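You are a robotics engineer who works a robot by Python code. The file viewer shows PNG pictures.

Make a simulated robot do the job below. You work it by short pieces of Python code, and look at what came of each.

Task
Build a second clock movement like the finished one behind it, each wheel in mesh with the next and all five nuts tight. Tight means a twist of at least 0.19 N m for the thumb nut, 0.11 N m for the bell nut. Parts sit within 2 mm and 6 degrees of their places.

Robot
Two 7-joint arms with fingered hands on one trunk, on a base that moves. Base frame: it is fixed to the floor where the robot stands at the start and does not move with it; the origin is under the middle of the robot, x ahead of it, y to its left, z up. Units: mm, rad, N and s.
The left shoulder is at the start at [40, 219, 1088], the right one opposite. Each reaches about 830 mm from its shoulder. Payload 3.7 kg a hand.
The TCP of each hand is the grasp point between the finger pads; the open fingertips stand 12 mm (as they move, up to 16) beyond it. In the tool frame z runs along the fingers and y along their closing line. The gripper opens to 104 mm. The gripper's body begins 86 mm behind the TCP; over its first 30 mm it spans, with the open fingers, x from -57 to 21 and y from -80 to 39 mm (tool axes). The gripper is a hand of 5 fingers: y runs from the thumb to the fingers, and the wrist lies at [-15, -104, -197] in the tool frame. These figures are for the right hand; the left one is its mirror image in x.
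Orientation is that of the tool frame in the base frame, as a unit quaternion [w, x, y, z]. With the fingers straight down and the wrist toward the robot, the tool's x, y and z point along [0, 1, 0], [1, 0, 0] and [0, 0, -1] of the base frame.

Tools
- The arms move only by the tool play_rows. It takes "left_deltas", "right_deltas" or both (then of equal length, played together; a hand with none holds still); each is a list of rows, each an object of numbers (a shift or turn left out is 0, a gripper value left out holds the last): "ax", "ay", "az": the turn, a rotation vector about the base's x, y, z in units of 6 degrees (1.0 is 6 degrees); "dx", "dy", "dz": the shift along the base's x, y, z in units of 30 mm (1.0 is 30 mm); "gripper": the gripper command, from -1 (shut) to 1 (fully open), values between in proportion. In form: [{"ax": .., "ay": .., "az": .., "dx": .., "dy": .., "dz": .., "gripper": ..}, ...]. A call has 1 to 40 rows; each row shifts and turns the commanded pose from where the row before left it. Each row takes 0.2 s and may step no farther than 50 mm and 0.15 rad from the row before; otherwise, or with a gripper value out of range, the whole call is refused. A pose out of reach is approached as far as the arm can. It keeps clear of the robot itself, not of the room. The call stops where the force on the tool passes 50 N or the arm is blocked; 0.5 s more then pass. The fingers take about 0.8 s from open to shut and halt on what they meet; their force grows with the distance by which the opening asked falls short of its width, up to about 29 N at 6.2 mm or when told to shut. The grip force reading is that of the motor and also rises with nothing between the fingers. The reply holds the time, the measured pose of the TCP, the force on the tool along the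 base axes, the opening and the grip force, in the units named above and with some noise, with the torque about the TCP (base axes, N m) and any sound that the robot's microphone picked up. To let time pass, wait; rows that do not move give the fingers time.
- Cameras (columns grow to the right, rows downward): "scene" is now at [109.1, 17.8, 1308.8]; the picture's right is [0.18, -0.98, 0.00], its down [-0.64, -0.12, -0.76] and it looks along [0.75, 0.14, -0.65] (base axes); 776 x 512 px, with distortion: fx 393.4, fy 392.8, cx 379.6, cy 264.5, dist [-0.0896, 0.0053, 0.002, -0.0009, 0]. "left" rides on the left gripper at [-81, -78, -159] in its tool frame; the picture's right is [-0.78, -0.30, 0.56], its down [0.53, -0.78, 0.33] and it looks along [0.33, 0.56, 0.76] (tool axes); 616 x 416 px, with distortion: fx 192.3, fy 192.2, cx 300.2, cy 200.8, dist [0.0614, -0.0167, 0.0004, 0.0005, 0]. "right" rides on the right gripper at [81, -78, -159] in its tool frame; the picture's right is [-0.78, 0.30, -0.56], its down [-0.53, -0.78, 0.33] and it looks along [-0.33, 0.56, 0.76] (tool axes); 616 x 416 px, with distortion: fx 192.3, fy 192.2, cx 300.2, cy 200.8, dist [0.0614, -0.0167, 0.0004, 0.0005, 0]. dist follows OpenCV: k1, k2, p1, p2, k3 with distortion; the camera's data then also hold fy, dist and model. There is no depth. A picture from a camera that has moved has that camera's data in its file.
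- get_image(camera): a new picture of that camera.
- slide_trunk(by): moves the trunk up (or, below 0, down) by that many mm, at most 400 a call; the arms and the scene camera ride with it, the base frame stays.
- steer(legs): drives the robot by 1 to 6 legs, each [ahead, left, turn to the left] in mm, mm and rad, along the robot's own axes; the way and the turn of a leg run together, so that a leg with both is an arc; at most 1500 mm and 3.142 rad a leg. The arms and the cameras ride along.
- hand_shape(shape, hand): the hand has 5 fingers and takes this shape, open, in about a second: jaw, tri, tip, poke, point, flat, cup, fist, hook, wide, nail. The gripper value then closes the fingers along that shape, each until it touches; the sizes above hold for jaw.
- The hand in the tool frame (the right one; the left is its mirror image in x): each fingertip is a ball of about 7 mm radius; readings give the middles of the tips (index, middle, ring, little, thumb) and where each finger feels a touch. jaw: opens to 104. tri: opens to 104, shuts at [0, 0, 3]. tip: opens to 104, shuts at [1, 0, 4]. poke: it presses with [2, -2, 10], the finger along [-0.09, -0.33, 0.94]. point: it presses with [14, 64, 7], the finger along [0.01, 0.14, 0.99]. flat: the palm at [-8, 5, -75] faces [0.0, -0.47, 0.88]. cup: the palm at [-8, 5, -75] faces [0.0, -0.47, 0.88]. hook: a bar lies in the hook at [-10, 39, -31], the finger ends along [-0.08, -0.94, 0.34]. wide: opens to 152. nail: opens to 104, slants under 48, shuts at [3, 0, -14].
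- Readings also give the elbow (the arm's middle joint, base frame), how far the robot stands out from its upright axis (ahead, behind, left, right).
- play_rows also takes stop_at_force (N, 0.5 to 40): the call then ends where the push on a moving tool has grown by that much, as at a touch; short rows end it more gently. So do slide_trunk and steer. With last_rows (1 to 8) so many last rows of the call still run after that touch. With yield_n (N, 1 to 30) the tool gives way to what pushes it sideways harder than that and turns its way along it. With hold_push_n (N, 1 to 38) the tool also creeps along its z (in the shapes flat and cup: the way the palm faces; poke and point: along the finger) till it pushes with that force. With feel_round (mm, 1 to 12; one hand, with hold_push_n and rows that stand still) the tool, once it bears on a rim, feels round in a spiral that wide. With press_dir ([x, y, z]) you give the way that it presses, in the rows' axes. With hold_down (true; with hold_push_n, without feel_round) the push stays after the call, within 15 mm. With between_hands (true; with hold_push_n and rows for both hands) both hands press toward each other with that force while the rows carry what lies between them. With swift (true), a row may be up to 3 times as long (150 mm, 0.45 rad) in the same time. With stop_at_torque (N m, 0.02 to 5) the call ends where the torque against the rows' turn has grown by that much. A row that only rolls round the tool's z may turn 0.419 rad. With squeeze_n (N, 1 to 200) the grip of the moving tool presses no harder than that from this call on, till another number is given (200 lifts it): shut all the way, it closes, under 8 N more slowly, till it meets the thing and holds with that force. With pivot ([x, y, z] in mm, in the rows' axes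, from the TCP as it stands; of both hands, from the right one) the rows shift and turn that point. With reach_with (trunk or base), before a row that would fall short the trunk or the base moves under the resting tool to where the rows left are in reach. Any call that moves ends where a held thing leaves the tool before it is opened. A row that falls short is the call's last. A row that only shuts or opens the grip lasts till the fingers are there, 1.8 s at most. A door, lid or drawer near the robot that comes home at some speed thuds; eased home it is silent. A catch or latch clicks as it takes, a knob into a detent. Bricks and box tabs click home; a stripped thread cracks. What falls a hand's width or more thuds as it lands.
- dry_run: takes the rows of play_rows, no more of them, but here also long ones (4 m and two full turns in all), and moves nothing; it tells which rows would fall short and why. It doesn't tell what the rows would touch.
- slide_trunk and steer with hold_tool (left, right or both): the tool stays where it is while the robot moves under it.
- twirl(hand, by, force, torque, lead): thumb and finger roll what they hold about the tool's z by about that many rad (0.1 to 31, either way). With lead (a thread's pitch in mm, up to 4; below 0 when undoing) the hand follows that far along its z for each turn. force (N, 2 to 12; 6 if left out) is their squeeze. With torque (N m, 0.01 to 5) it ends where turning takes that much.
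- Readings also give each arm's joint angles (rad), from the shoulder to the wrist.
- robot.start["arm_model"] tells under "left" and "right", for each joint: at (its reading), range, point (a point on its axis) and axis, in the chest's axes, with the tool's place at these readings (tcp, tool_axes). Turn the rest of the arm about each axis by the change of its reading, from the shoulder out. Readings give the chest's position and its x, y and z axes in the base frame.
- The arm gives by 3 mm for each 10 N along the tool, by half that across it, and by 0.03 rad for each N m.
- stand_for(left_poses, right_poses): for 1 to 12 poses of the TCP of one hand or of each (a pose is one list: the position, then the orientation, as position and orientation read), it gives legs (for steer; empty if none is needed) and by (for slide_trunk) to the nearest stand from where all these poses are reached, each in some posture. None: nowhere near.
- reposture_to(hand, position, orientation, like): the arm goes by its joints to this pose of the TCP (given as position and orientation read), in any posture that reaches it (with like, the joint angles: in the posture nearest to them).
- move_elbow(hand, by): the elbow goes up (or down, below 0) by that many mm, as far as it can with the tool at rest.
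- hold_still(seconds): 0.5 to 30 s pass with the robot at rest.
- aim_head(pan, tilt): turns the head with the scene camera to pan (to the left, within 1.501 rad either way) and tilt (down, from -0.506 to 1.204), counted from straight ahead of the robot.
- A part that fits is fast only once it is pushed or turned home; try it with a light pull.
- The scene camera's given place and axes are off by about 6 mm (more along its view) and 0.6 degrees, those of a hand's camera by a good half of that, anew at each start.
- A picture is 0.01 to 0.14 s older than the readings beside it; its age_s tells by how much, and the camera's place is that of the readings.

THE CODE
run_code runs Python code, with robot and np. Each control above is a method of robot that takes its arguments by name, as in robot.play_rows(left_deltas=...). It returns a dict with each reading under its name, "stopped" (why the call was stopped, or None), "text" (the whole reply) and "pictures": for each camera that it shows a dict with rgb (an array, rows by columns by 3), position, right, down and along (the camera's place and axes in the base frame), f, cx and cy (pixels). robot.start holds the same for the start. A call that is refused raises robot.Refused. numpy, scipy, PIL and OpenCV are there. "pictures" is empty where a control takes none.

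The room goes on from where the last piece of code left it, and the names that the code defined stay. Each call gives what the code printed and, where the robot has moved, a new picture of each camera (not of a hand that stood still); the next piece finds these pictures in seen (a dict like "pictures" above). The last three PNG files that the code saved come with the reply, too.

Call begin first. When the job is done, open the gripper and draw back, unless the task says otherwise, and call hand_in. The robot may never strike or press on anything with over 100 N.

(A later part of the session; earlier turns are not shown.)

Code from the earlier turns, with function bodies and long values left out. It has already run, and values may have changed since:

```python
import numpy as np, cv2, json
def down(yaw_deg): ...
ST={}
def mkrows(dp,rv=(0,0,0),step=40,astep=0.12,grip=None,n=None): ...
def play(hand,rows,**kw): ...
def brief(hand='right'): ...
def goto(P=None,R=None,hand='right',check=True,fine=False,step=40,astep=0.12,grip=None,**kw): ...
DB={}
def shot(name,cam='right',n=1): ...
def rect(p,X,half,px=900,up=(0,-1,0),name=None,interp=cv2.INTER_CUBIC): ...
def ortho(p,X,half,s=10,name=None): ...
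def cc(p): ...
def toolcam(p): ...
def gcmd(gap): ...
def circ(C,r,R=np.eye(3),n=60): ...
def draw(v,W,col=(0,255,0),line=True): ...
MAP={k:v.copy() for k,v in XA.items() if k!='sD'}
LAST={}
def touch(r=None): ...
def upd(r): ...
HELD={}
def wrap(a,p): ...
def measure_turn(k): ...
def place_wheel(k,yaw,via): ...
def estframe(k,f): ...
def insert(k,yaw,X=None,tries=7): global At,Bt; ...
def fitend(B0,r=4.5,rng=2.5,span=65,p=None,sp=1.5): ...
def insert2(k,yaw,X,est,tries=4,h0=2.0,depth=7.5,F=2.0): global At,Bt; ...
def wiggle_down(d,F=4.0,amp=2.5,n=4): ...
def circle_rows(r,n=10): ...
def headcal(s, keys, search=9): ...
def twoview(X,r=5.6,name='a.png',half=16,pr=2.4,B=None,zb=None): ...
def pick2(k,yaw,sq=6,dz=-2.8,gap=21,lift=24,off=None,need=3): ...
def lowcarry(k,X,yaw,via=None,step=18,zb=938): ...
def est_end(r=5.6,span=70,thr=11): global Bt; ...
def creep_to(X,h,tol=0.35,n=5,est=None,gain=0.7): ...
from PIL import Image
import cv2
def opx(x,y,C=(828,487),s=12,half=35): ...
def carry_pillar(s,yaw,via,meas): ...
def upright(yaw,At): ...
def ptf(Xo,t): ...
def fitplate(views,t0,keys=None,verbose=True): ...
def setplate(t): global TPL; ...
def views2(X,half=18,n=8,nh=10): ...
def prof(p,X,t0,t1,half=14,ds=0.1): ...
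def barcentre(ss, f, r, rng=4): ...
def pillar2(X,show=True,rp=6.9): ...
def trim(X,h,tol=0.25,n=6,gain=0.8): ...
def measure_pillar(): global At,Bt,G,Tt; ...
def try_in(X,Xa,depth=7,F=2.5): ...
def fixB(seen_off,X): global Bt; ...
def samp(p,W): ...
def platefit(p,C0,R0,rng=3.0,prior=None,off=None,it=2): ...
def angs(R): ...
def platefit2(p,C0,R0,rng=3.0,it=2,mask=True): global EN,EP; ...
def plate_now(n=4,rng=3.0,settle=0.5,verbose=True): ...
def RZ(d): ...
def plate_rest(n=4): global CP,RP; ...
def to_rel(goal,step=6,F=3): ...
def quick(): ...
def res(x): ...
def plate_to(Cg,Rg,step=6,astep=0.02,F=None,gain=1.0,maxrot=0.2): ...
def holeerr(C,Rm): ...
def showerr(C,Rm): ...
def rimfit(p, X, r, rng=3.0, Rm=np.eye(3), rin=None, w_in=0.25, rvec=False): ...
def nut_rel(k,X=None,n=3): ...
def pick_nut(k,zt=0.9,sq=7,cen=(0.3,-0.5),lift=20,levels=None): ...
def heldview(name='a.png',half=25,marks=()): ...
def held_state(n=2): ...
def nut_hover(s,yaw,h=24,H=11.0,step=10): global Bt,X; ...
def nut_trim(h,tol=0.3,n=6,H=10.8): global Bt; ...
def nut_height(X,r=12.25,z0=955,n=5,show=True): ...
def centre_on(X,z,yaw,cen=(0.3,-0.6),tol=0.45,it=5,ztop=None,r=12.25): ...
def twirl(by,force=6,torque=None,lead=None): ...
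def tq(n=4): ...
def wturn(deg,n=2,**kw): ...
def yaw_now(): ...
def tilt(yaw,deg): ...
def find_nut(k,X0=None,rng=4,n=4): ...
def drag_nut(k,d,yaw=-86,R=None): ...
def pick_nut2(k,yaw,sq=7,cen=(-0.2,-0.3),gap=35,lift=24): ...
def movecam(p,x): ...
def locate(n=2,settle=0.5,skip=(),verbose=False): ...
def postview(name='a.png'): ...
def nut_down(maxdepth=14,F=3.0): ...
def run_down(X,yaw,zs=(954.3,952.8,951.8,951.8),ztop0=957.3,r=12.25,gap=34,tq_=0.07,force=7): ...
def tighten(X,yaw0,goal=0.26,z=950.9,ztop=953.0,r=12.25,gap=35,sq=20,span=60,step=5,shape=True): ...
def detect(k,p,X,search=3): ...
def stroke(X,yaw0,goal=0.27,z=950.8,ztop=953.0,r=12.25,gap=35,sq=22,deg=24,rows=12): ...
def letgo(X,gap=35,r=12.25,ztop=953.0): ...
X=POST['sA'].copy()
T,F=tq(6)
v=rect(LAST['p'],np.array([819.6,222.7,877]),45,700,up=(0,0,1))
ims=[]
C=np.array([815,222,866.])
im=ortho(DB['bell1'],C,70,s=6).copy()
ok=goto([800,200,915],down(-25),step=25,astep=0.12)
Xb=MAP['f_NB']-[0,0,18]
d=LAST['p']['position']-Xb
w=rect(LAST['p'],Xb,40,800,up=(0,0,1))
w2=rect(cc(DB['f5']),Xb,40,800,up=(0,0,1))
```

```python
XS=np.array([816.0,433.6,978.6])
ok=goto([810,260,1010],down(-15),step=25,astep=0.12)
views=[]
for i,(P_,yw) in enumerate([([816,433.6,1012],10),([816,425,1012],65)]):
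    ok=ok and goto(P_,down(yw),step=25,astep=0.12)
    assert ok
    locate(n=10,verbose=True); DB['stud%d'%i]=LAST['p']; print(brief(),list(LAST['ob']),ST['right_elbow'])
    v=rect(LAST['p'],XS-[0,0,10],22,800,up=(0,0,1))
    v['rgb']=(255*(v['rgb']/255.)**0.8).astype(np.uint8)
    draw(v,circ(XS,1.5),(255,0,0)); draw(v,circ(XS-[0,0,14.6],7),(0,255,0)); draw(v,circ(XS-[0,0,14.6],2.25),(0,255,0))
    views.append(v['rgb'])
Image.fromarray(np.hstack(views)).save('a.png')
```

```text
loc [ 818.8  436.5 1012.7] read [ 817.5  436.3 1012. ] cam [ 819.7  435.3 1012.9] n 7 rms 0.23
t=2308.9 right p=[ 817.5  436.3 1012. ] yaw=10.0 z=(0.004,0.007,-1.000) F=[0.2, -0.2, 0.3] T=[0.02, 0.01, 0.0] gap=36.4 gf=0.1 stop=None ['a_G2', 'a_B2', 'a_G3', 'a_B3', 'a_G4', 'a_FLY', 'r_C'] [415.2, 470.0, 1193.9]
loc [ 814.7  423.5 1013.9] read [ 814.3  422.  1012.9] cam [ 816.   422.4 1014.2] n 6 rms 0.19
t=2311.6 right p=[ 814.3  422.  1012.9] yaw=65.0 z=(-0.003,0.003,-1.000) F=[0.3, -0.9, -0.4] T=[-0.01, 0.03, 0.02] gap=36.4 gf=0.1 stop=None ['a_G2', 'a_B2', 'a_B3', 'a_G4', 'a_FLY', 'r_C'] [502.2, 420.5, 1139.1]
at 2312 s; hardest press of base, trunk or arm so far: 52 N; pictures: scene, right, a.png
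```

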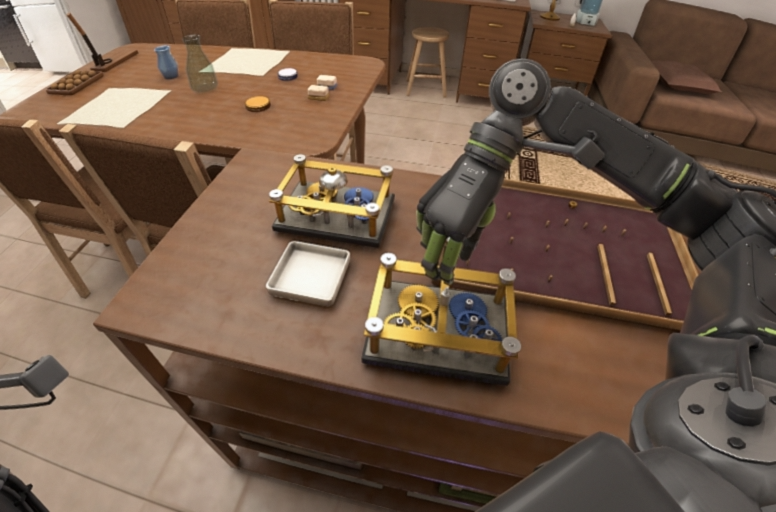

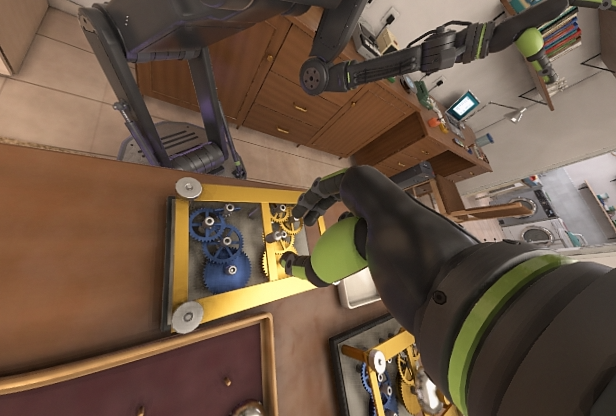

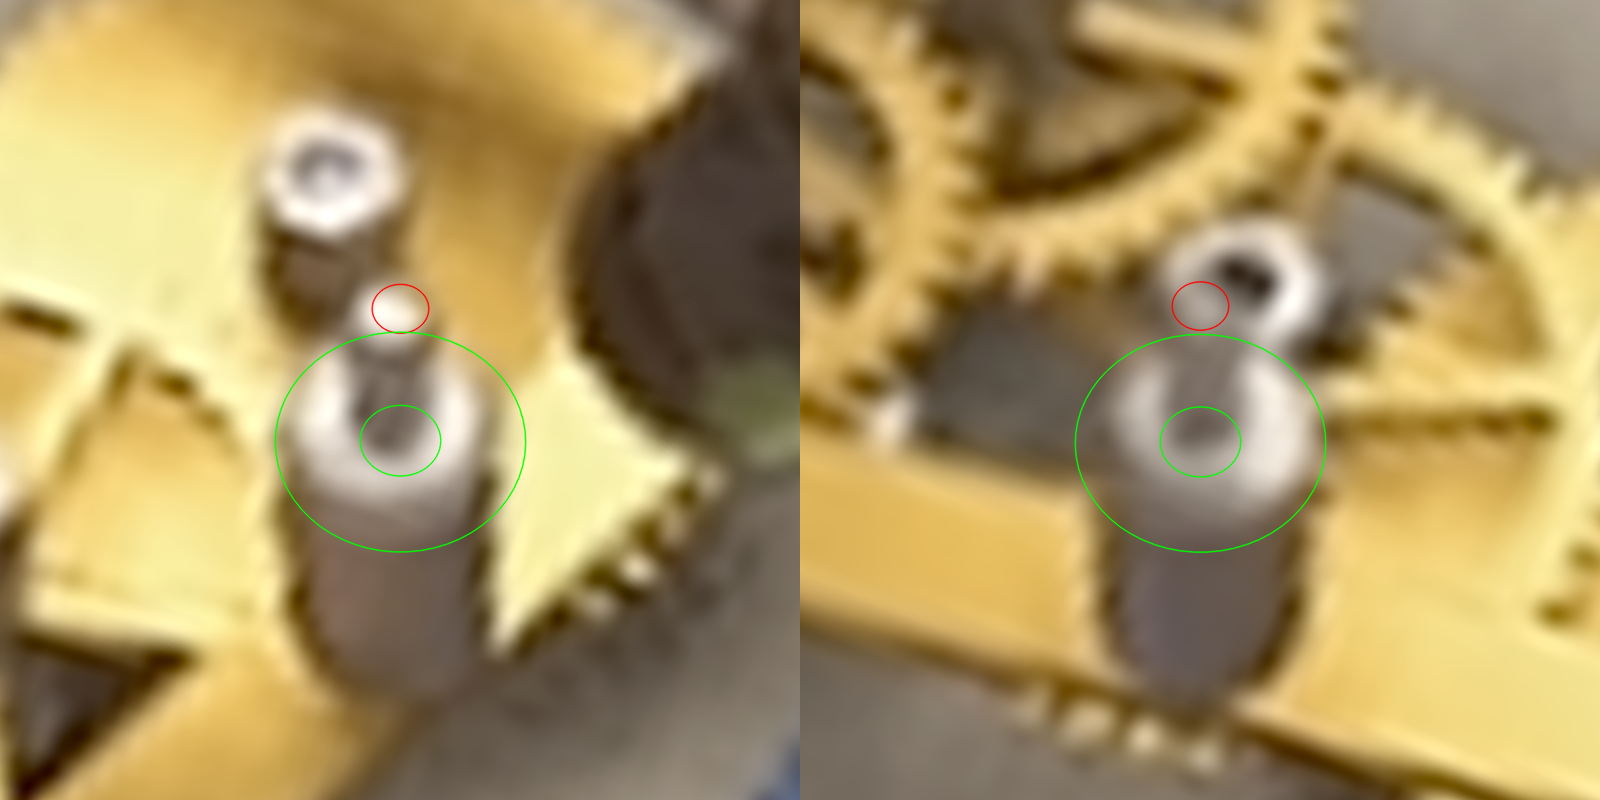

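```python
XS=np.array([816.5,433.7,977.4])
ok=goto([816,400,1020],down(15),step=25,astep=0.12)
ok=ok and goto([818,260,1000],down(-30),step=25,astep=0.12)
play('right',mkrows([0,0,0],grip=gcmd(64),n=3))
XB=MAP['BELL'].copy()
ok=ok and goto(XB+[0,0,35],down(-82),step=20,astep=0.12)
print(ok,brief(),ST['right_fingertips'])
def holefit(p,X,r=2.7,rng=3.0,Rm=np.eye(3)):
    ds=0.2; half=r+rng+3.5; g=np.arange(-half,half+1e-6,ds)
    W=X+g[None,:,None]*Rm[:,0]+g[:,None,None]*Rm[:,1]
    im=samp(p,W).astype(np.float32).mean(-1); im=np.log(np.clip(im,0,255)+15)
    kk=np.arange(-(r+2.2),r+2.2+1e-6,ds); rr=np.hypot(kk[None],kk[:,None])
    inn=(rr<r-0.6).astype(np.float32); out=((rr>r+0.5)&(rr<r+2.2)).astype(np.float32)
    K=out/out.sum()-inn/inn.sum()
    sc=cv2.filter2D(im,-1,K); m=(np.abs(g)[None]<=rng)&(np.abs(g)[:,None]<=rng); sc=np.where(m,sc,-9)
    j=np.unravel_index(sc.argmax(),sc.shape)
    return X+g[j[1]]*Rm[:,0]+g[j[0]]*Rm[:,1], float(sc.max())
locate(n=6,skip=('BELL',),verbose=True); print(list(LAST['ob']))
Xd,q_=holefit(LAST['p'],XB); print(Xd,q_,LAST['R'].T@(Xd-LAST['P']))
v=rect(LAST['p'],XB,60,900,up=(0,0,1)); draw(v,circ(Xd,2.7)); draw(v,circ(Xd-[0,0,17],27))
Image.fromarray(v['rgb']).save('a.png')
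```

```text
True t=2319.5 right p=[819.9 224.  920.3] yaw=-82.2 z=(-0.002,-0.002,-1.000) F=[0.2, 0.6, -0.2] T=[0.0, -0.01, -0.03] gap=61.7 gf=0.1 stop=None [[8.3, 39.0, 4.1], [-8.5, 38.7, 3.5], [-25.0, -6.8, -56.2], [-36.6, -7.5, -62.6], [0.7, -40.7, 3.4]]
loc [820.1 223.8 920.5] read [819.9 224.  920.4] cam [819.5 223.7 920.4] n 2 rms 0.17
['f_B2', 'f_B3']
[819.6 223.3 885.5] 1.8105543851852417 [-0.5  0.4 35. ]
at 2320 s; hardest press of base, trunk or arm so far: 52 N; pictures: scene, right, a.png
```

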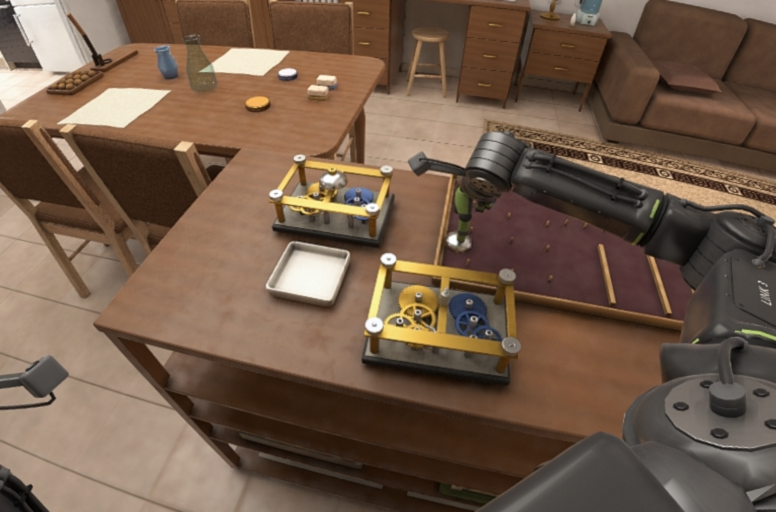

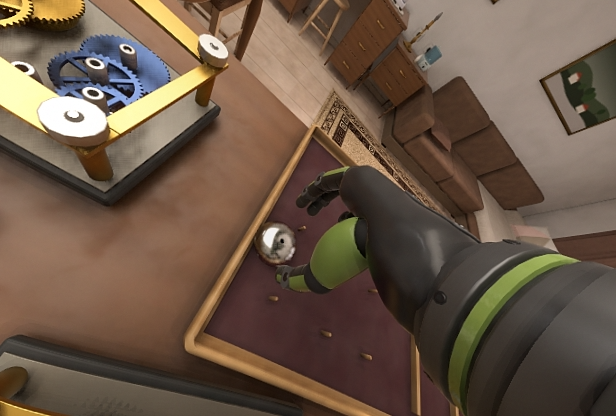

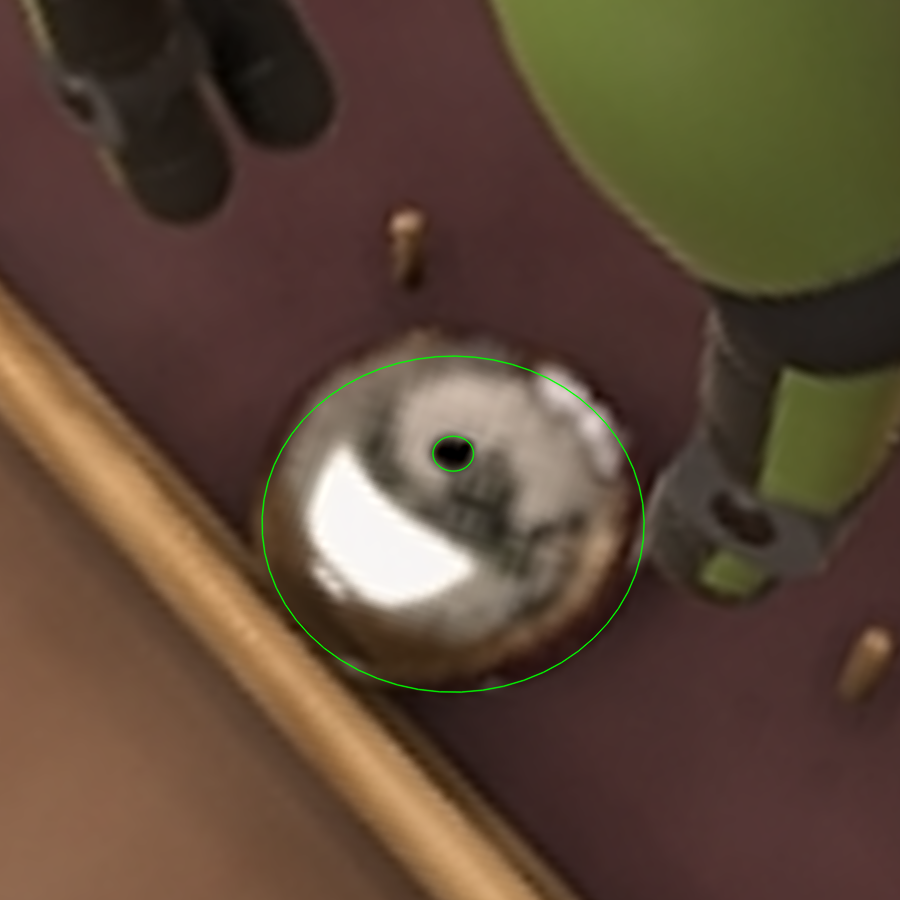

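```python
def bell_rel(Xb,n=3):
    locate(n=n,skip=('BELL',))
    Xd,q_=holefit(LAST['p'],Xb,rng=4)
    T=LAST['R'].T@(Xd-LAST['P'])
    print('   hole in tool',np.round(T,2).tolist(),'at',np.round(Xd,1).tolist(),'q',round(q_,2),'loc',len(LAST['ob']),'z',round(LAST['P'][2],1),ST['right_position'][2])
    return T,q_
for z_ in (12,-3):
    for i in range(3):
        T,q_=bell_rel(XB)
        e=T-np.array([0,-0.5,z_])
        if np.abs(e[:2]).max()<0.9 and abs(e[2])<1.5: break
        play('right',mkrows(LAST['R']@e*(1 if abs(e[2])>2 else 0.85),step=4),stop_at_force=3)
        if ST['stopped']: print(brief(),touch()); break
    if ST['stopped']: break
if not ST['stopped']:
    play('right',mkrows([0,0,-8],n=11),stop_at_force=2.2); print(brief(),touch())
T,q_=bell_rel(XB)
v=rect(LAST['p'],XB,60,900,up=(0,0,1)); Image.fromarray(v['rgb']).save('a.png')
```

```text
hole in tool [-0.39, 0.41, 34.95] at [819.6, 223.3, 885.5] q 1.79 loc 2 z 920.5 920.4
   hole in tool [1.76, -1.67, 11.09] at [821.0, 223.5, 885.5] q 1.45 loc 2 z 896.6 897.5
   hole in tool [-0.09, -0.47, 12.24] at [820.6, 223.9, 885.5] q 1.43 loc 2 z 897.7 898.3
   hole in tool [-0.04, -0.58, 12.27] at [820.6, 224.1, 885.5] q 1.42 loc 2 z 897.8 898.2
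   hole in tool [-0.53, -0.35, -2.62] at [820.4, 223.5, 885.5] q 1.33 loc 2 z 882.9 882.2
t=2328.6 right p=[819.4 222.6 877.2] yaw=-82.2 z=(-0.002,-0.004,-1.000) F=[0.2, 0.0, 1.7] T=[-0.02, 0.03, 0.02] gap=61.7 gf=0.0 stop=None [None, [-11.1, 37.7, 11.6], None, None, None]
   hole in tool [-0.68, -0.25, -8.11] at [820.0, 221.3, 885.5] q 1.4 loc 0 z 877.4 877.0
at 2329 s; hardest press of base, trunk or arm so far: 52 N; pictures: scene, right, a.png
```

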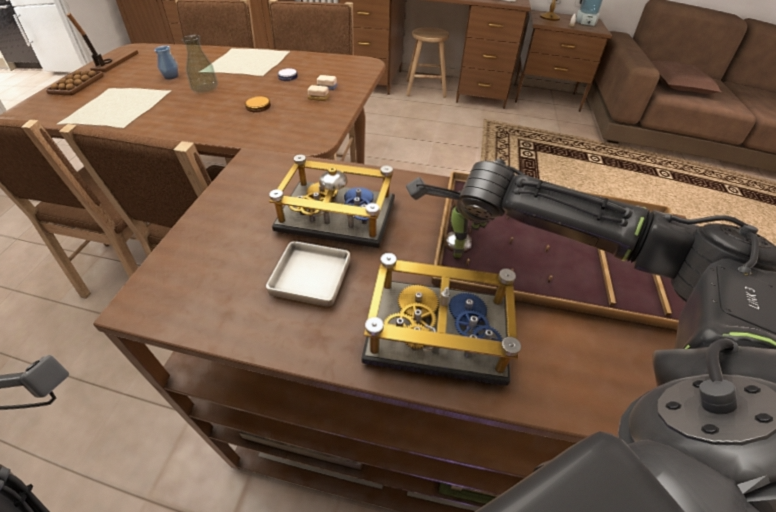

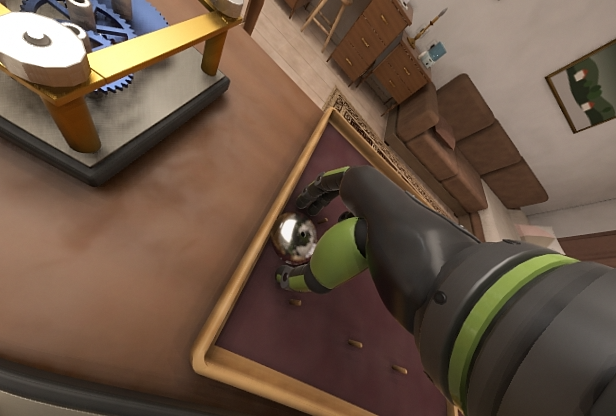

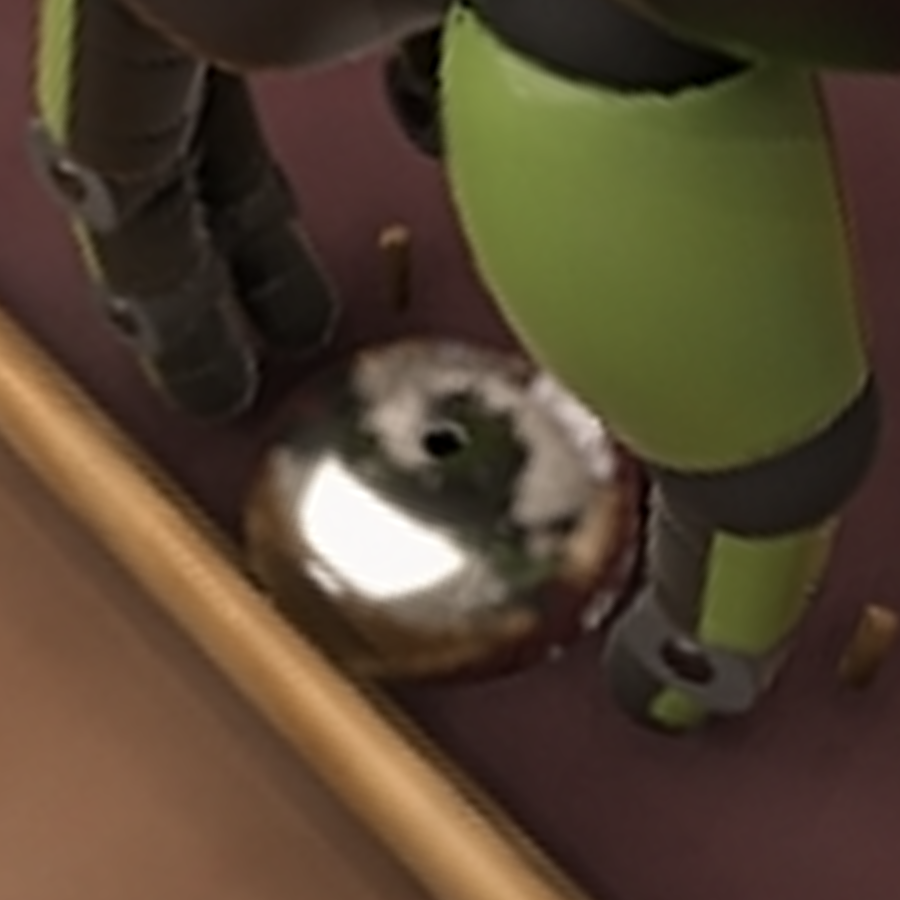

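```python
play('right',mkrows([0,0,0],n=3),hold_push_n=2.5,press_dir=[0,0,-1])
play('right',mkrows([0,0,0],grip=-1,n=1)+mkrows([0,0,0],n=3),hold_push_n=2.5,press_dir=[0,0,-1],squeeze_n=7); print(brief(),touch(),ST['right_fingertips'])
T,q_=bell_rel(XB)
HELD.update(k='BELL',top=T.copy())
def bell_state(n=3,show=None):
    p=toolcam(cc(shot('tmp','right',n)))
    Tt,q_=holefit(p,HELD['top'],rng=3.5)
    print('  t',round(ST['time'],1),'hole',np.round(Tt,1).tolist(),round(q_,2),'gap',ST['right_finger_gap'],'gf',ST['right_finger_force'],[t for t in (touch() or []) if t],[ST['right_fingertips'][j] for j in (0,1,4)],ST['stopped'])
    if show:
        v=rect(p,Tt+[0,0,8],50,800,up=(0,0,-1)); v['rgb']=(255*(v['rgb']/255.)**0.7).astype(np.uint8)
        draw(v,circ(Tt,2.7)); draw(v,circ(Tt+[0,0,18],27)); Image.fromarray(v['rgb']).save(show)
    return Tt
tc=touch()
if tc and sum(t is not None for t in tc)>=3:
    MAP.pop('BELL',None)
    play('right',mkrows([0,0,12],step=3)); upd(robot.hold_still(seconds=1.0))
    bell_state(4,'a.png'); print(brief(),ST['right_mean force'])
```

```text
t=2331.4 right p=[821.3 223.6 876.9] yaw=-82.1 z=(0.000,-0.002,-1.000) F=[-0.8, -0.3, 3.3] T=[0.04, 0.0, -0.01] gap=46.8 gf=7.1 stop=None [[9.3, 24.8, 6.5], [-7.5, 26.0, 5.4], None, None, [-1.0, -27.7, 6.3]] [[8.4, 29.3, 4.0], [-9.0, 30.9, 3.8], [-25.0, -6.2, -59.1], [-35.2, -8.8, -64.8], [0.2, -32.0, 2.6]]
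   hole in tool [-0.4, -2.09, -7.94] at [820.0, 224.3, 885.5] q 1.44 loc 0 z 877.6 876.8
  t 2334.2 hole [-2.9, 0.8, -7.9] 0.06 gap 29.1 gf 5.0 [[8.1, 18.3, 11.6], [-4.7, 21.0, 10.8], [0.0, -20.1, 10.4]] [[7.4, 18.5, 4.4], [-8.9, 22.6, 4.1], [0.4, -20.0, 2.1]] None
t=2334.2 right p=[822.  222.5 889.9] yaw=-82.2 z=(-0.002,-0.004,-1.000) F=[0.0, -0.3, 2.8] T=[-0.05, 0.0, 0.01] gap=29.1 gf=5.0 stop=None [-0.07, 0.27, 2.19]
at 2334 s; hardest press of base, trunk or arm so far: 52 N; pictures: scene, right, a.png
```

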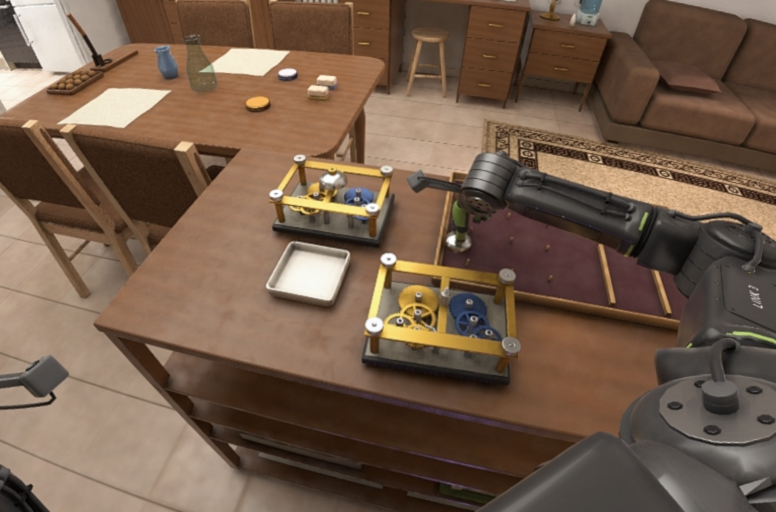

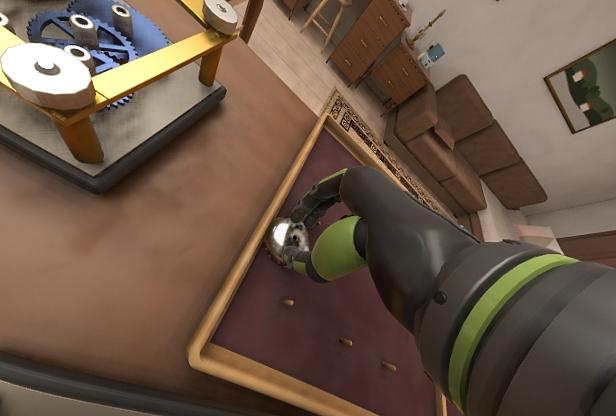

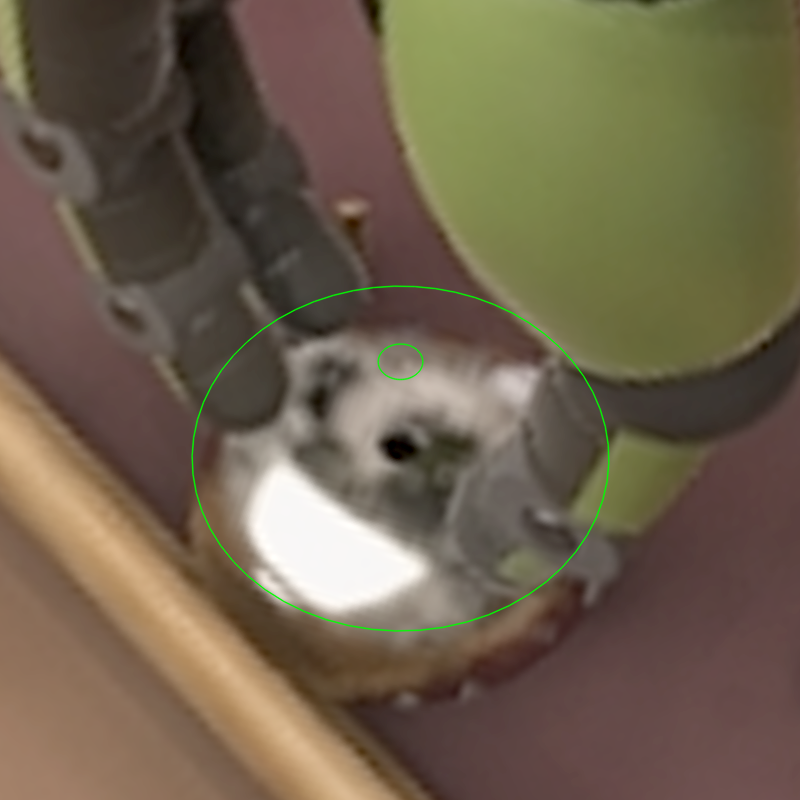

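```python
play('right',mkrows([0,0,0],grip=gcmd(62),n=4))
play('right',mkrows([0,0,35],step=8))
upd(robot.hand_shape(shape='nail',hand='right'))
ims=[]
for g in (70,60,54,48,42,30):
    play('right',mkrows([0,0,0],grip=gcmd(g),n=4))
    F_=[]
    for i in range(4):
        upd(robot.hold_still(seconds=0.5)); F_.append(ST['right_fingertips'])
    F_=np.mean(F_,0); print(g,ST['right_finger_gap'],np.round(F_[[0,1,4]],1).tolist())
    p=toolcam(cc(shot('tmp','right',4)))
    v=rect(p,np.array([0,0,-10.]),65,600,up=(0,0,-1)); v['rgb']=(255*(v['rgb']/255.)**0.6).astype(np.uint8)
    ims.append(v['rgb'])
Image.fromarray(np.vstack([np.hstack(ims[:3]),np.hstack(ims[3:])])).save('a.png')
locate(n=4,verbose=True); Xd,q_=holefit(LAST['p'],XB,rng=6); print(Xd,q_)
```

```text
70 70.6 [[0.1, 41.7, 2.3], [-8.7, -3.6, -47.3], [-0.5, -42.8, 1.9]]
60 59.5 [[0.1, 36.5, -4.3], [-8.7, -3.6, -47.3], [0.4, -37.9, -6.1]]
54 54.3 [[0.8, 33.7, -8.8], [-8.7, -3.6, -47.3], [-0.1, -35.3, -9.5]]
48 47.3 [[0.8, 30.7, -13.5], [-8.7, -3.6, -47.3], [-0.6, -30.9, -15.0]]
42 42.9 [[2.0, 28.1, -14.5], [-8.7, -3.6, -47.3], [0.6, -28.6, -14.9]]
30 29.9 [[1.8, 21.2, -12.8], [-8.7, -3.6, -47.3], [1.9, -23.1, -14.4]]
loc [820.7 222.7 922.4] read [821.  222.2 922.1] cam [820.7 222.3 922.6] n 2 rms 0.05
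[820.2 224.5 885.5] 1.7413281202316284
at 2359 s; hardest press of base, trunk or arm so far: 52 N; pictures: scene, right, a.png
```

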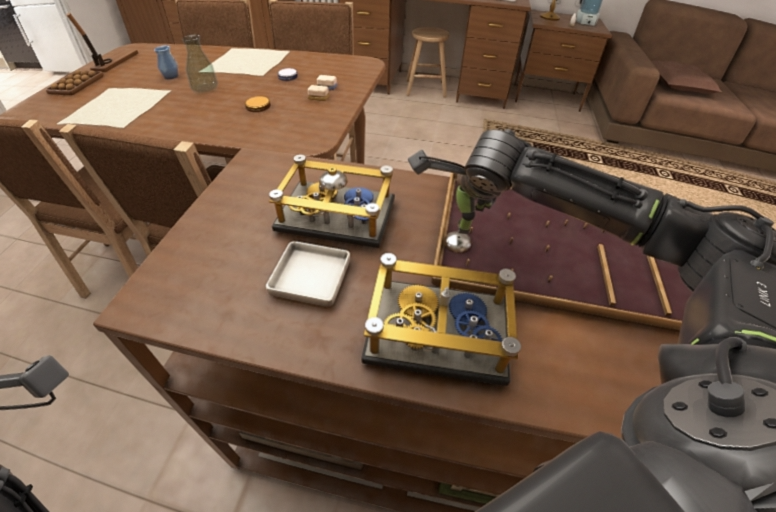

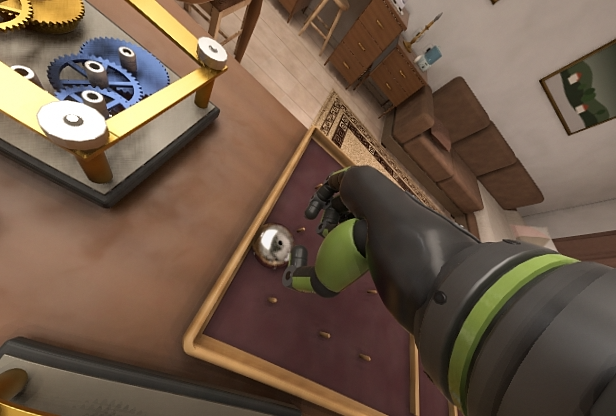

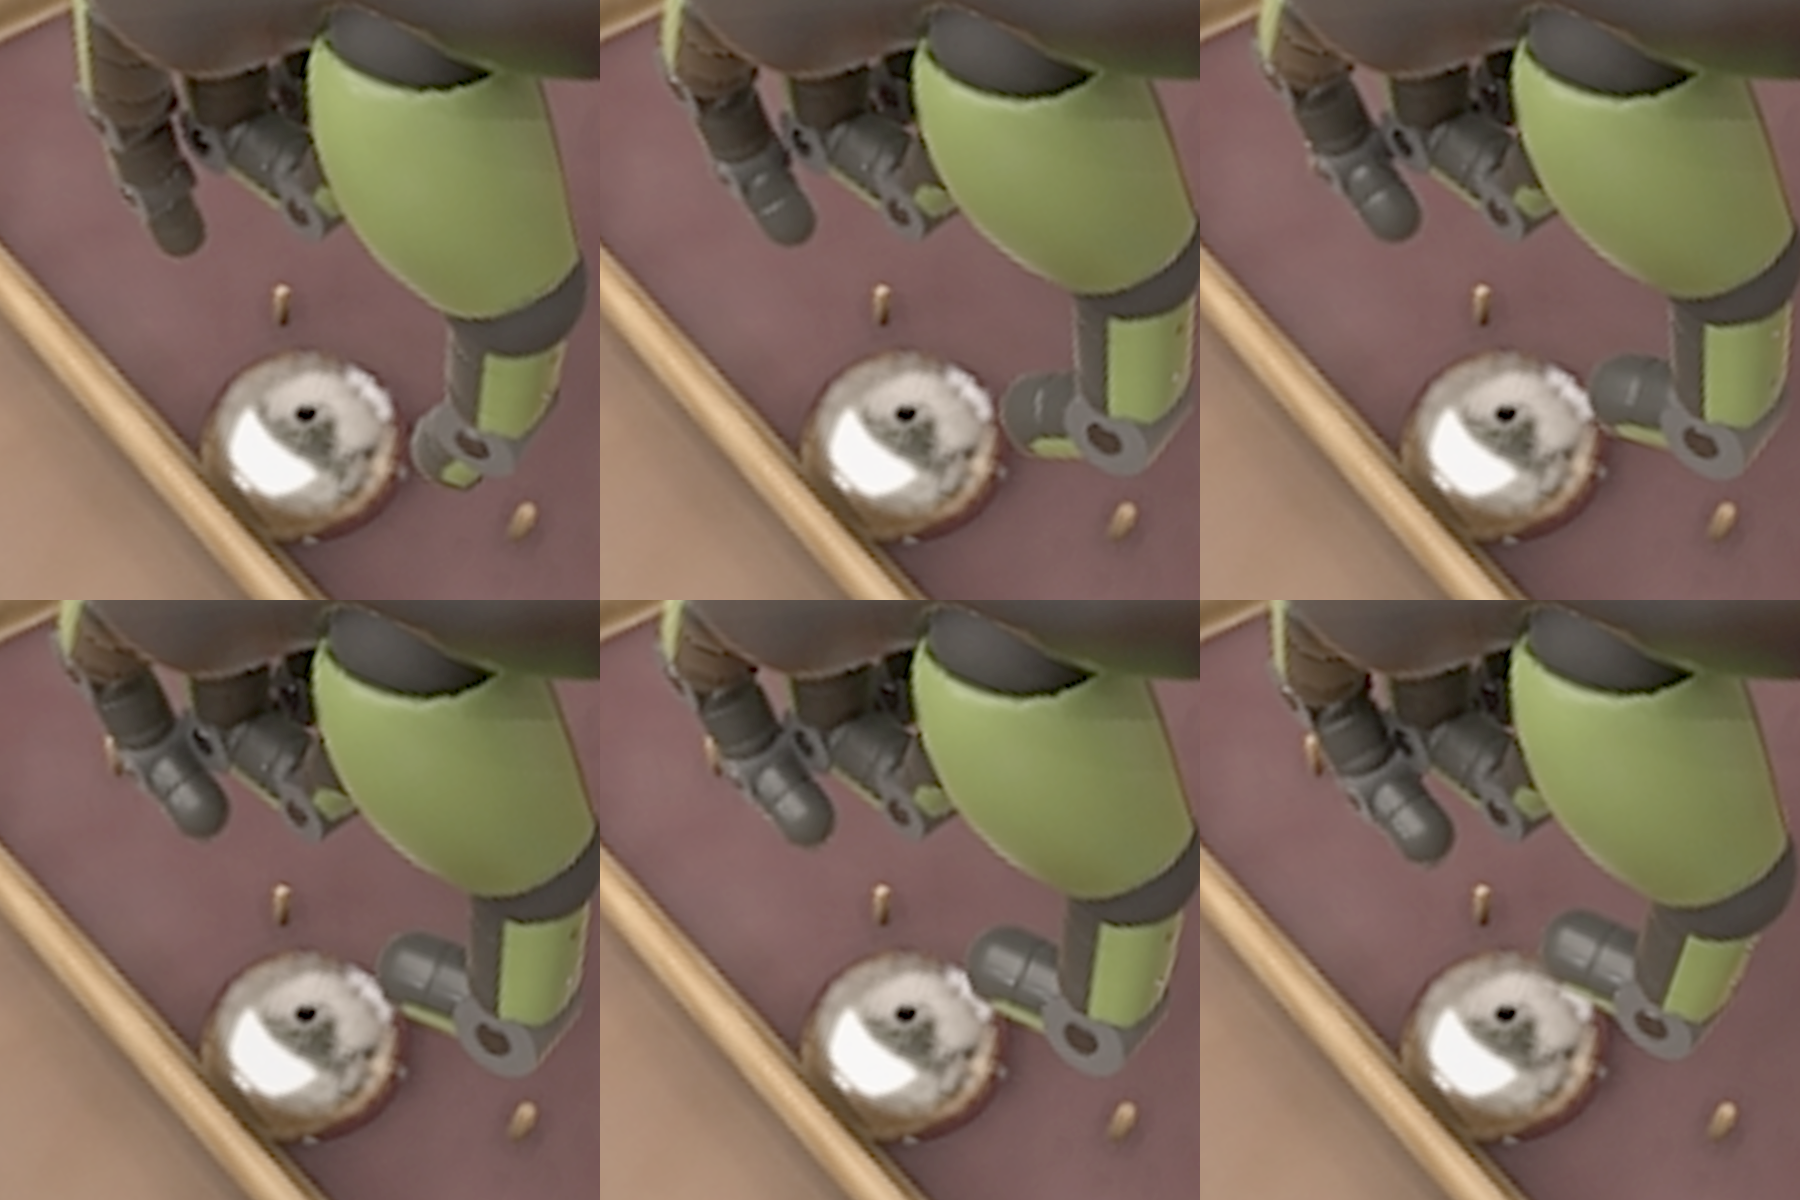

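```python
XB=np.array([820.2,224.3,885.5])
def tavg(n=6):
    F_=[];Tc=[];Fo=[]
    for i in range(n):
        upd(robot.hold_still(seconds=0.5)); F_.append(ST['right_fingertips']); Fo.append(ST['right_mean force'])
        t=touch() or [None]*5
        Tc.append([x if x else [np.nan]*3 for x in t])
    F_=np.mean(F_,0); Tc=np.array(Tc,float)
    s=''
    for j,nm in ((0,'idx'),(1,'mid'),(2,'ring'),(4,'thb')):
        if np.isfinite(Tc[:,j,0]).any():
            t=np.nanmean(Tc[:,j],0); d=t-F_[j]
            s+='\n     %s c%s d%s |%.1f| ang %.0f n%d'%(nm,np.round(F_[j],1).tolist(),np.round(d,1).tolist(),np.linalg.norm(d),np.degrees(np.arctan2(d[2],np.hypot(d[0],d[1]))),np.isfinite(Tc[:,j,0]).sum())
        elif j in (0,4): s+='\n     %s c%s -'%(nm,np.round(F_[j],1).tolist())
    print('  z',ST['right_position'][2],'gap',ST['right_finger_gap'],'gf',ST['right_finger_force'],'F',np.round(np.mean(Fo,0),1).tolist(),s)
play('right',mkrows([0,0,0],grip=gcmd(61),n=4))
for z_ in (20,0):
    for i in range(3):
        T,q_=bell_rel(XB)
        e=T-np.array([0.4,-0.7,z_])
        if np.abs(e[:2]).max()<0.8 and abs(e[2])<1.5: break
        play('right',mkrows(LAST['R']@e*(1 if abs(e[2])>2 else 0.85),step=4),stop_at_force=3)
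        if ST['stopped']: print(brief(),touch()); break
    if ST['stopped']: break
if not ST['stopped']:
    play('right',mkrows([0,0,-22],n=24),stop_at_force=2.5); print(brief(),touch())
tavg(4)
T,q_=bell_rel(XB)
v=rect(LAST['p'],XB,60,900,up=(0,0,1)); v['rgb']=(255*(v['rgb']/255.)**0.6).astype(np.uint8); Image.fromarray(v['rgb']).save('a.png')
```

```text
hole in tool [0.04, -1.87, 36.87] at [820.4, 224.5, 885.5] q 1.74 loc 2 z 922.4 922.1
   hole in tool [0.28, -1.36, 19.51] at [820.4, 224.7, 885.5] q 1.4 loc 2 z 905.0 904.3
   hole in tool [0.38, -1.32, 19.2] at [820.2, 224.9, 885.5] q 1.31 loc 2 z 904.7 904.1
   hole in tool [0.14, -0.99, 1.19] at [820.2, 225.5, 885.5] q 0.98 loc 2 z 886.7 885.0
t=2370.4 right p=[821.5 224.9 869.9] yaw=-82.1 z=(0.000,-0.002,-1.000) F=[0.1, 0.1, 0.6] T=[-0.01, -0.01, 0.0] gap=61.5 gf=0.1 stop=stopped in row 22 (right hand): the force on the tool changed by as much as was asked; the commanded pose now lies on the row's line, as far along as the tool got [None, None, None, None, [-3.9, -37.6, 4.9]]
  z 869.9 gap 61.5 gf 0.1 F [0.2, 0.1, 0.1] 
     idx c[-0.3, 38.3, -4.1] -
     thb c[-0.2, -38.3, -5.0] -
   hole in tool [-0.11, 1.05, -14.7] at [820.0, 223.7, 885.5] q 1.66 loc 0 z 870.8 869.9
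at 2373 s; hardest press of base, trunk or arm so far: 52 N; pictures: scene, right, a.png
```

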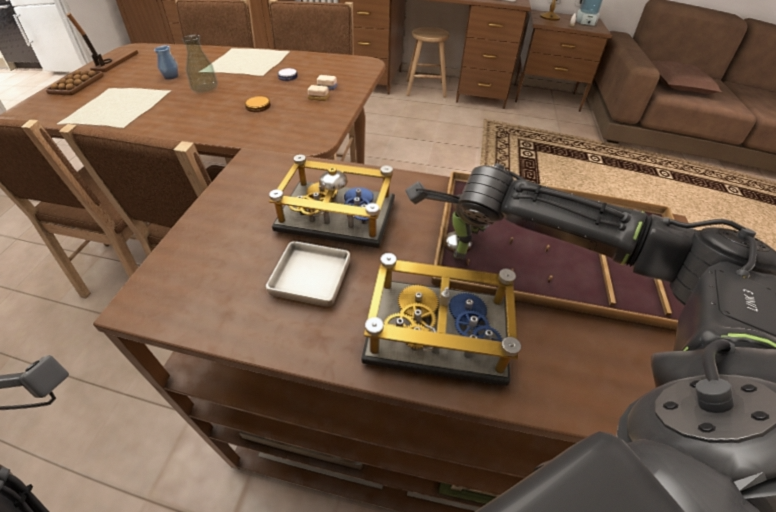

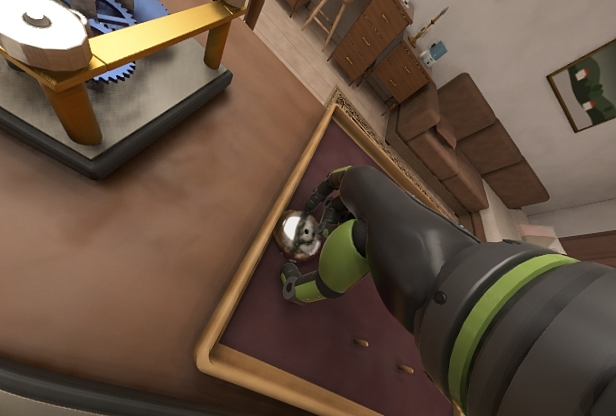

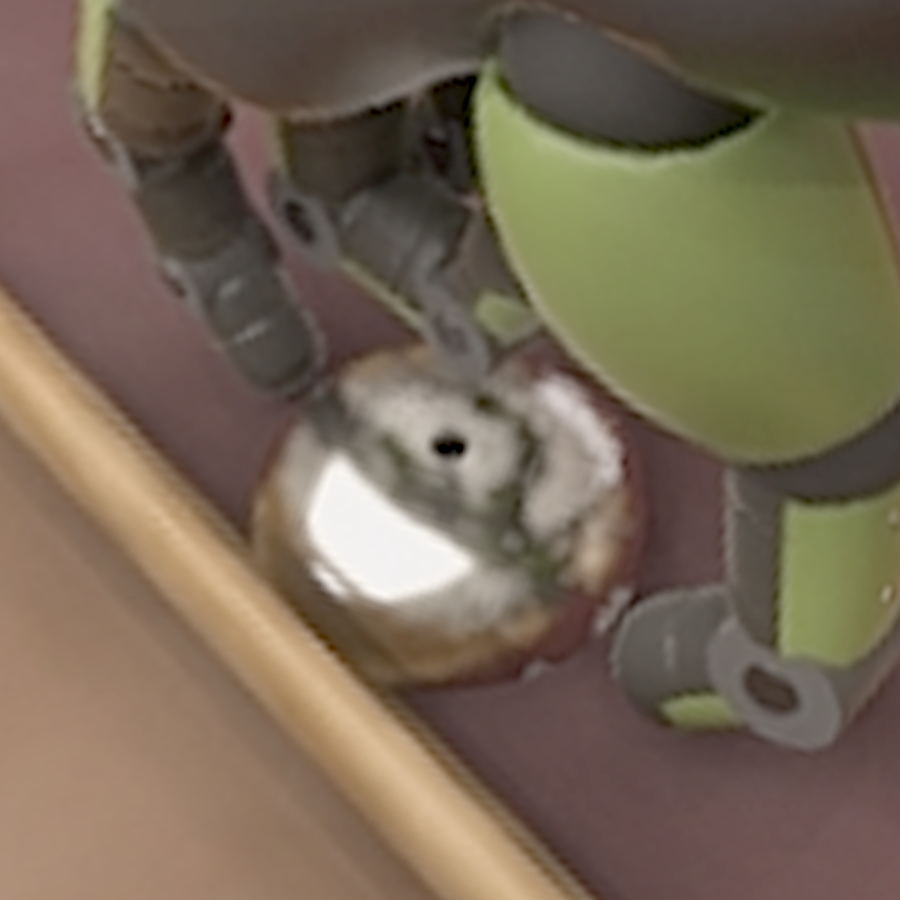

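```python
for g in (57,53,49):
    play('right',mkrows([0,0,0],grip=gcmd(g),n=3),squeeze_n=6)
    play('right',mkrows([0,0,0],n=6),hold_push_n=3,press_dir=[0,0,-1]); print(g,brief())
    tavg(3)
T,q_=bell_rel(XB)
v=rect(LAST['p'],XB,60,900,up=(0,0,1)); v['rgb']=(255*(v['rgb']/255.)**0.6).astype(np.uint8); Image.fromarray(v['rgb']).save('a.png')
```

```text
57 t=2375.2 right p=[821.8 225.  870.4] yaw=-82.1 z=(0.000,-0.002,-1.000) F=[0.0, -0.4, 0.6] T=[0.03, -0.01, 0.01] gap=57.1 gf=0.1 stop=stopped in row 2 (right hand): the held thing left the tool; the commanded pose is now the measured one
  z 870.4 gap 57.0 gf 0.1 F [0.0, 0.1, 0.1] 
     idx c[-0.1, 35.3, -6.6] -
     thb c[0.5, -36.6, -8.2] -
53 t=2379.5 right p=[820.  226.2 862.7] yaw=-82.1 z=(0.000,-0.002,-1.000) F=[0.6, 1.4, 0.1] T=[-0.05, -0.04, 0.01] gap=52.7 gf=0.0 stop=None
  z 862.7 gap 52.7 gf 0.1 F [-0.0, 0.2, 0.8] 
     idx c[-0.1, 32.9, -9.9] d[3.4, -1.0, 7.9] |8.6| ang 66 n3
     thb c[0.4, -33.8, -10.1] -
49 t=2383.4 right p=[821.4 225.7 862. ] yaw=-82.0 z=(-0.002,-0.002,-1.000) F=[-0.1, -0.6, 3.1] T=[-0.04, -0.02, 0.0] gap=51.0 gf=5.5 stop=None
  z 862.0 gap 51.0 gf 6.1 F [0.1, -0.4, 2.3] 
     idx c[0.8, 30.7, -10.3] d[0.4, -4.4, 1.4] |4.7| ang 17 n3
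     thb c[0.7, -31.3, -11.8] d[-0.1, 5.7, 2.4] |6.2| ang 23 n3
   hole in tool [-0.02, -0.45, -22.49] at [819.8, 224.9, 885.5] q 1.59 loc 0 z 863.0 862.0
at 2385 s; hardest press of base, trunk or arm so far: 52 N; pictures: scene, right, a.png
```

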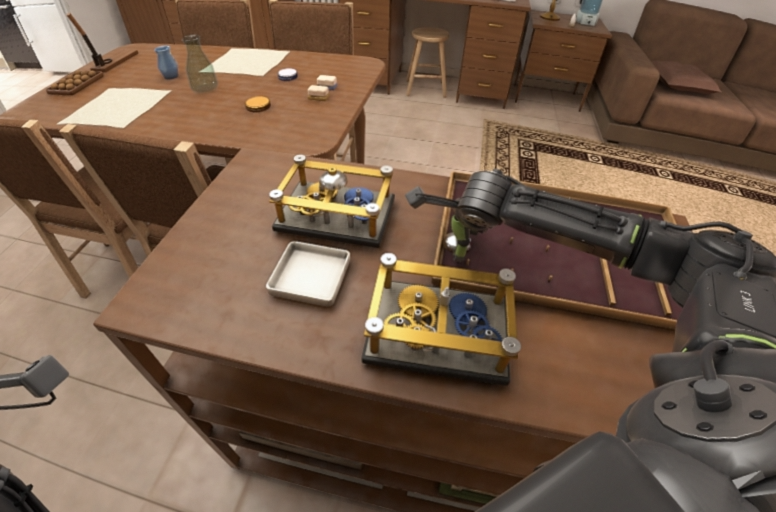

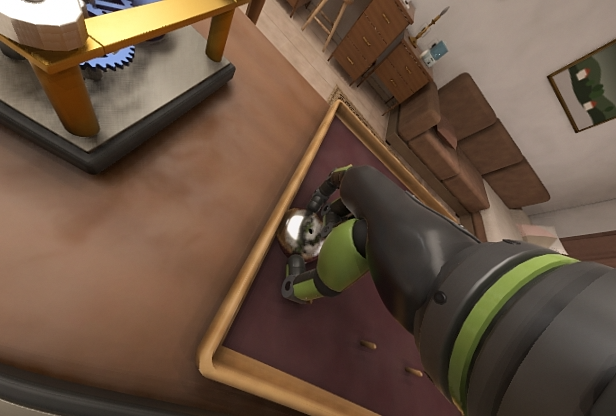

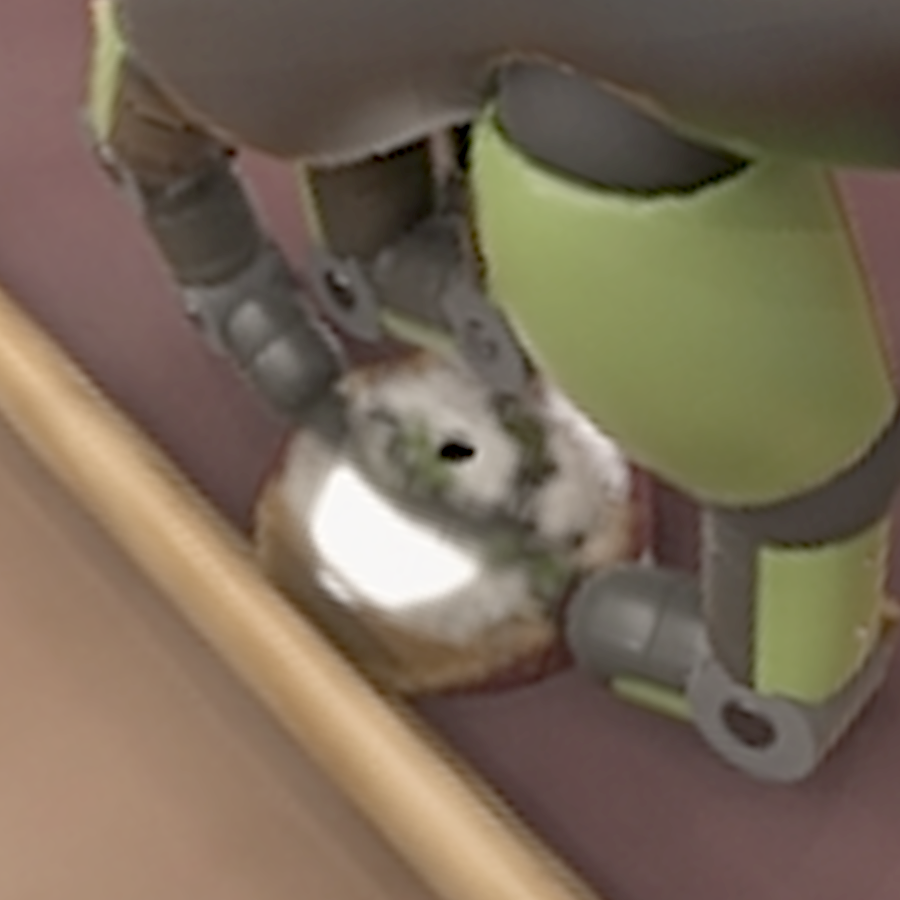

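```python
HELD.update(k='BELL',top=T.copy())
play('right',mkrows([0,0,4],n=6)); print(brief())
tavg(3)
bell_state(3,'a.png')
tavg(3)
```

```text
t=2387.1 right p=[821.5 224.3 864.3] yaw=-82.0 z=(-0.002,-0.000,-1.000) F=[-0.2, 0.2, 1.7] T=[0.0, 0.0, 0.0] gap=50.5 gf=4.8 stop=None
  z 863.9 gap 50.2 gf 4.6 F [0.3, 0.3, 1.4] 
     idx c[1.1, 29.7, -12.4] d[-1.8, -3.6, 4.8] |6.3| ang 50 n3
     thb c[2.2, -31.5, -13.1] d[-1.8, 5.7, 6.1] |8.5| ang 45 n3
  t 2388.6 hole [1.9, -1.8, -22.5] 1.59 gap 50.2 gf 4.6 [[-0.4, 26.3, -7.7], [-0.1, -25.8, -7.5]] [[1.1, 29.7, -12.4], [-9.3, -3.1, -56.5], [2.2, -31.5, -13.1]] None
  z 864.1 gap 49.9 gf 4.4 F [0.5, 0.2, 1.2] 
     idx c[1.1, 29.7, -12.4] d[-2.7, -4.2, 5.2] |7.2| ang 46 n3
     thb c[1.0, -31.0, -12.8] d[-0.5, 5.6, 5.7] |8.0| ang 46 n3
at 2390 s; hardest press of base, trunk or arm so far: 52 N; pictures: scene, a.png
```

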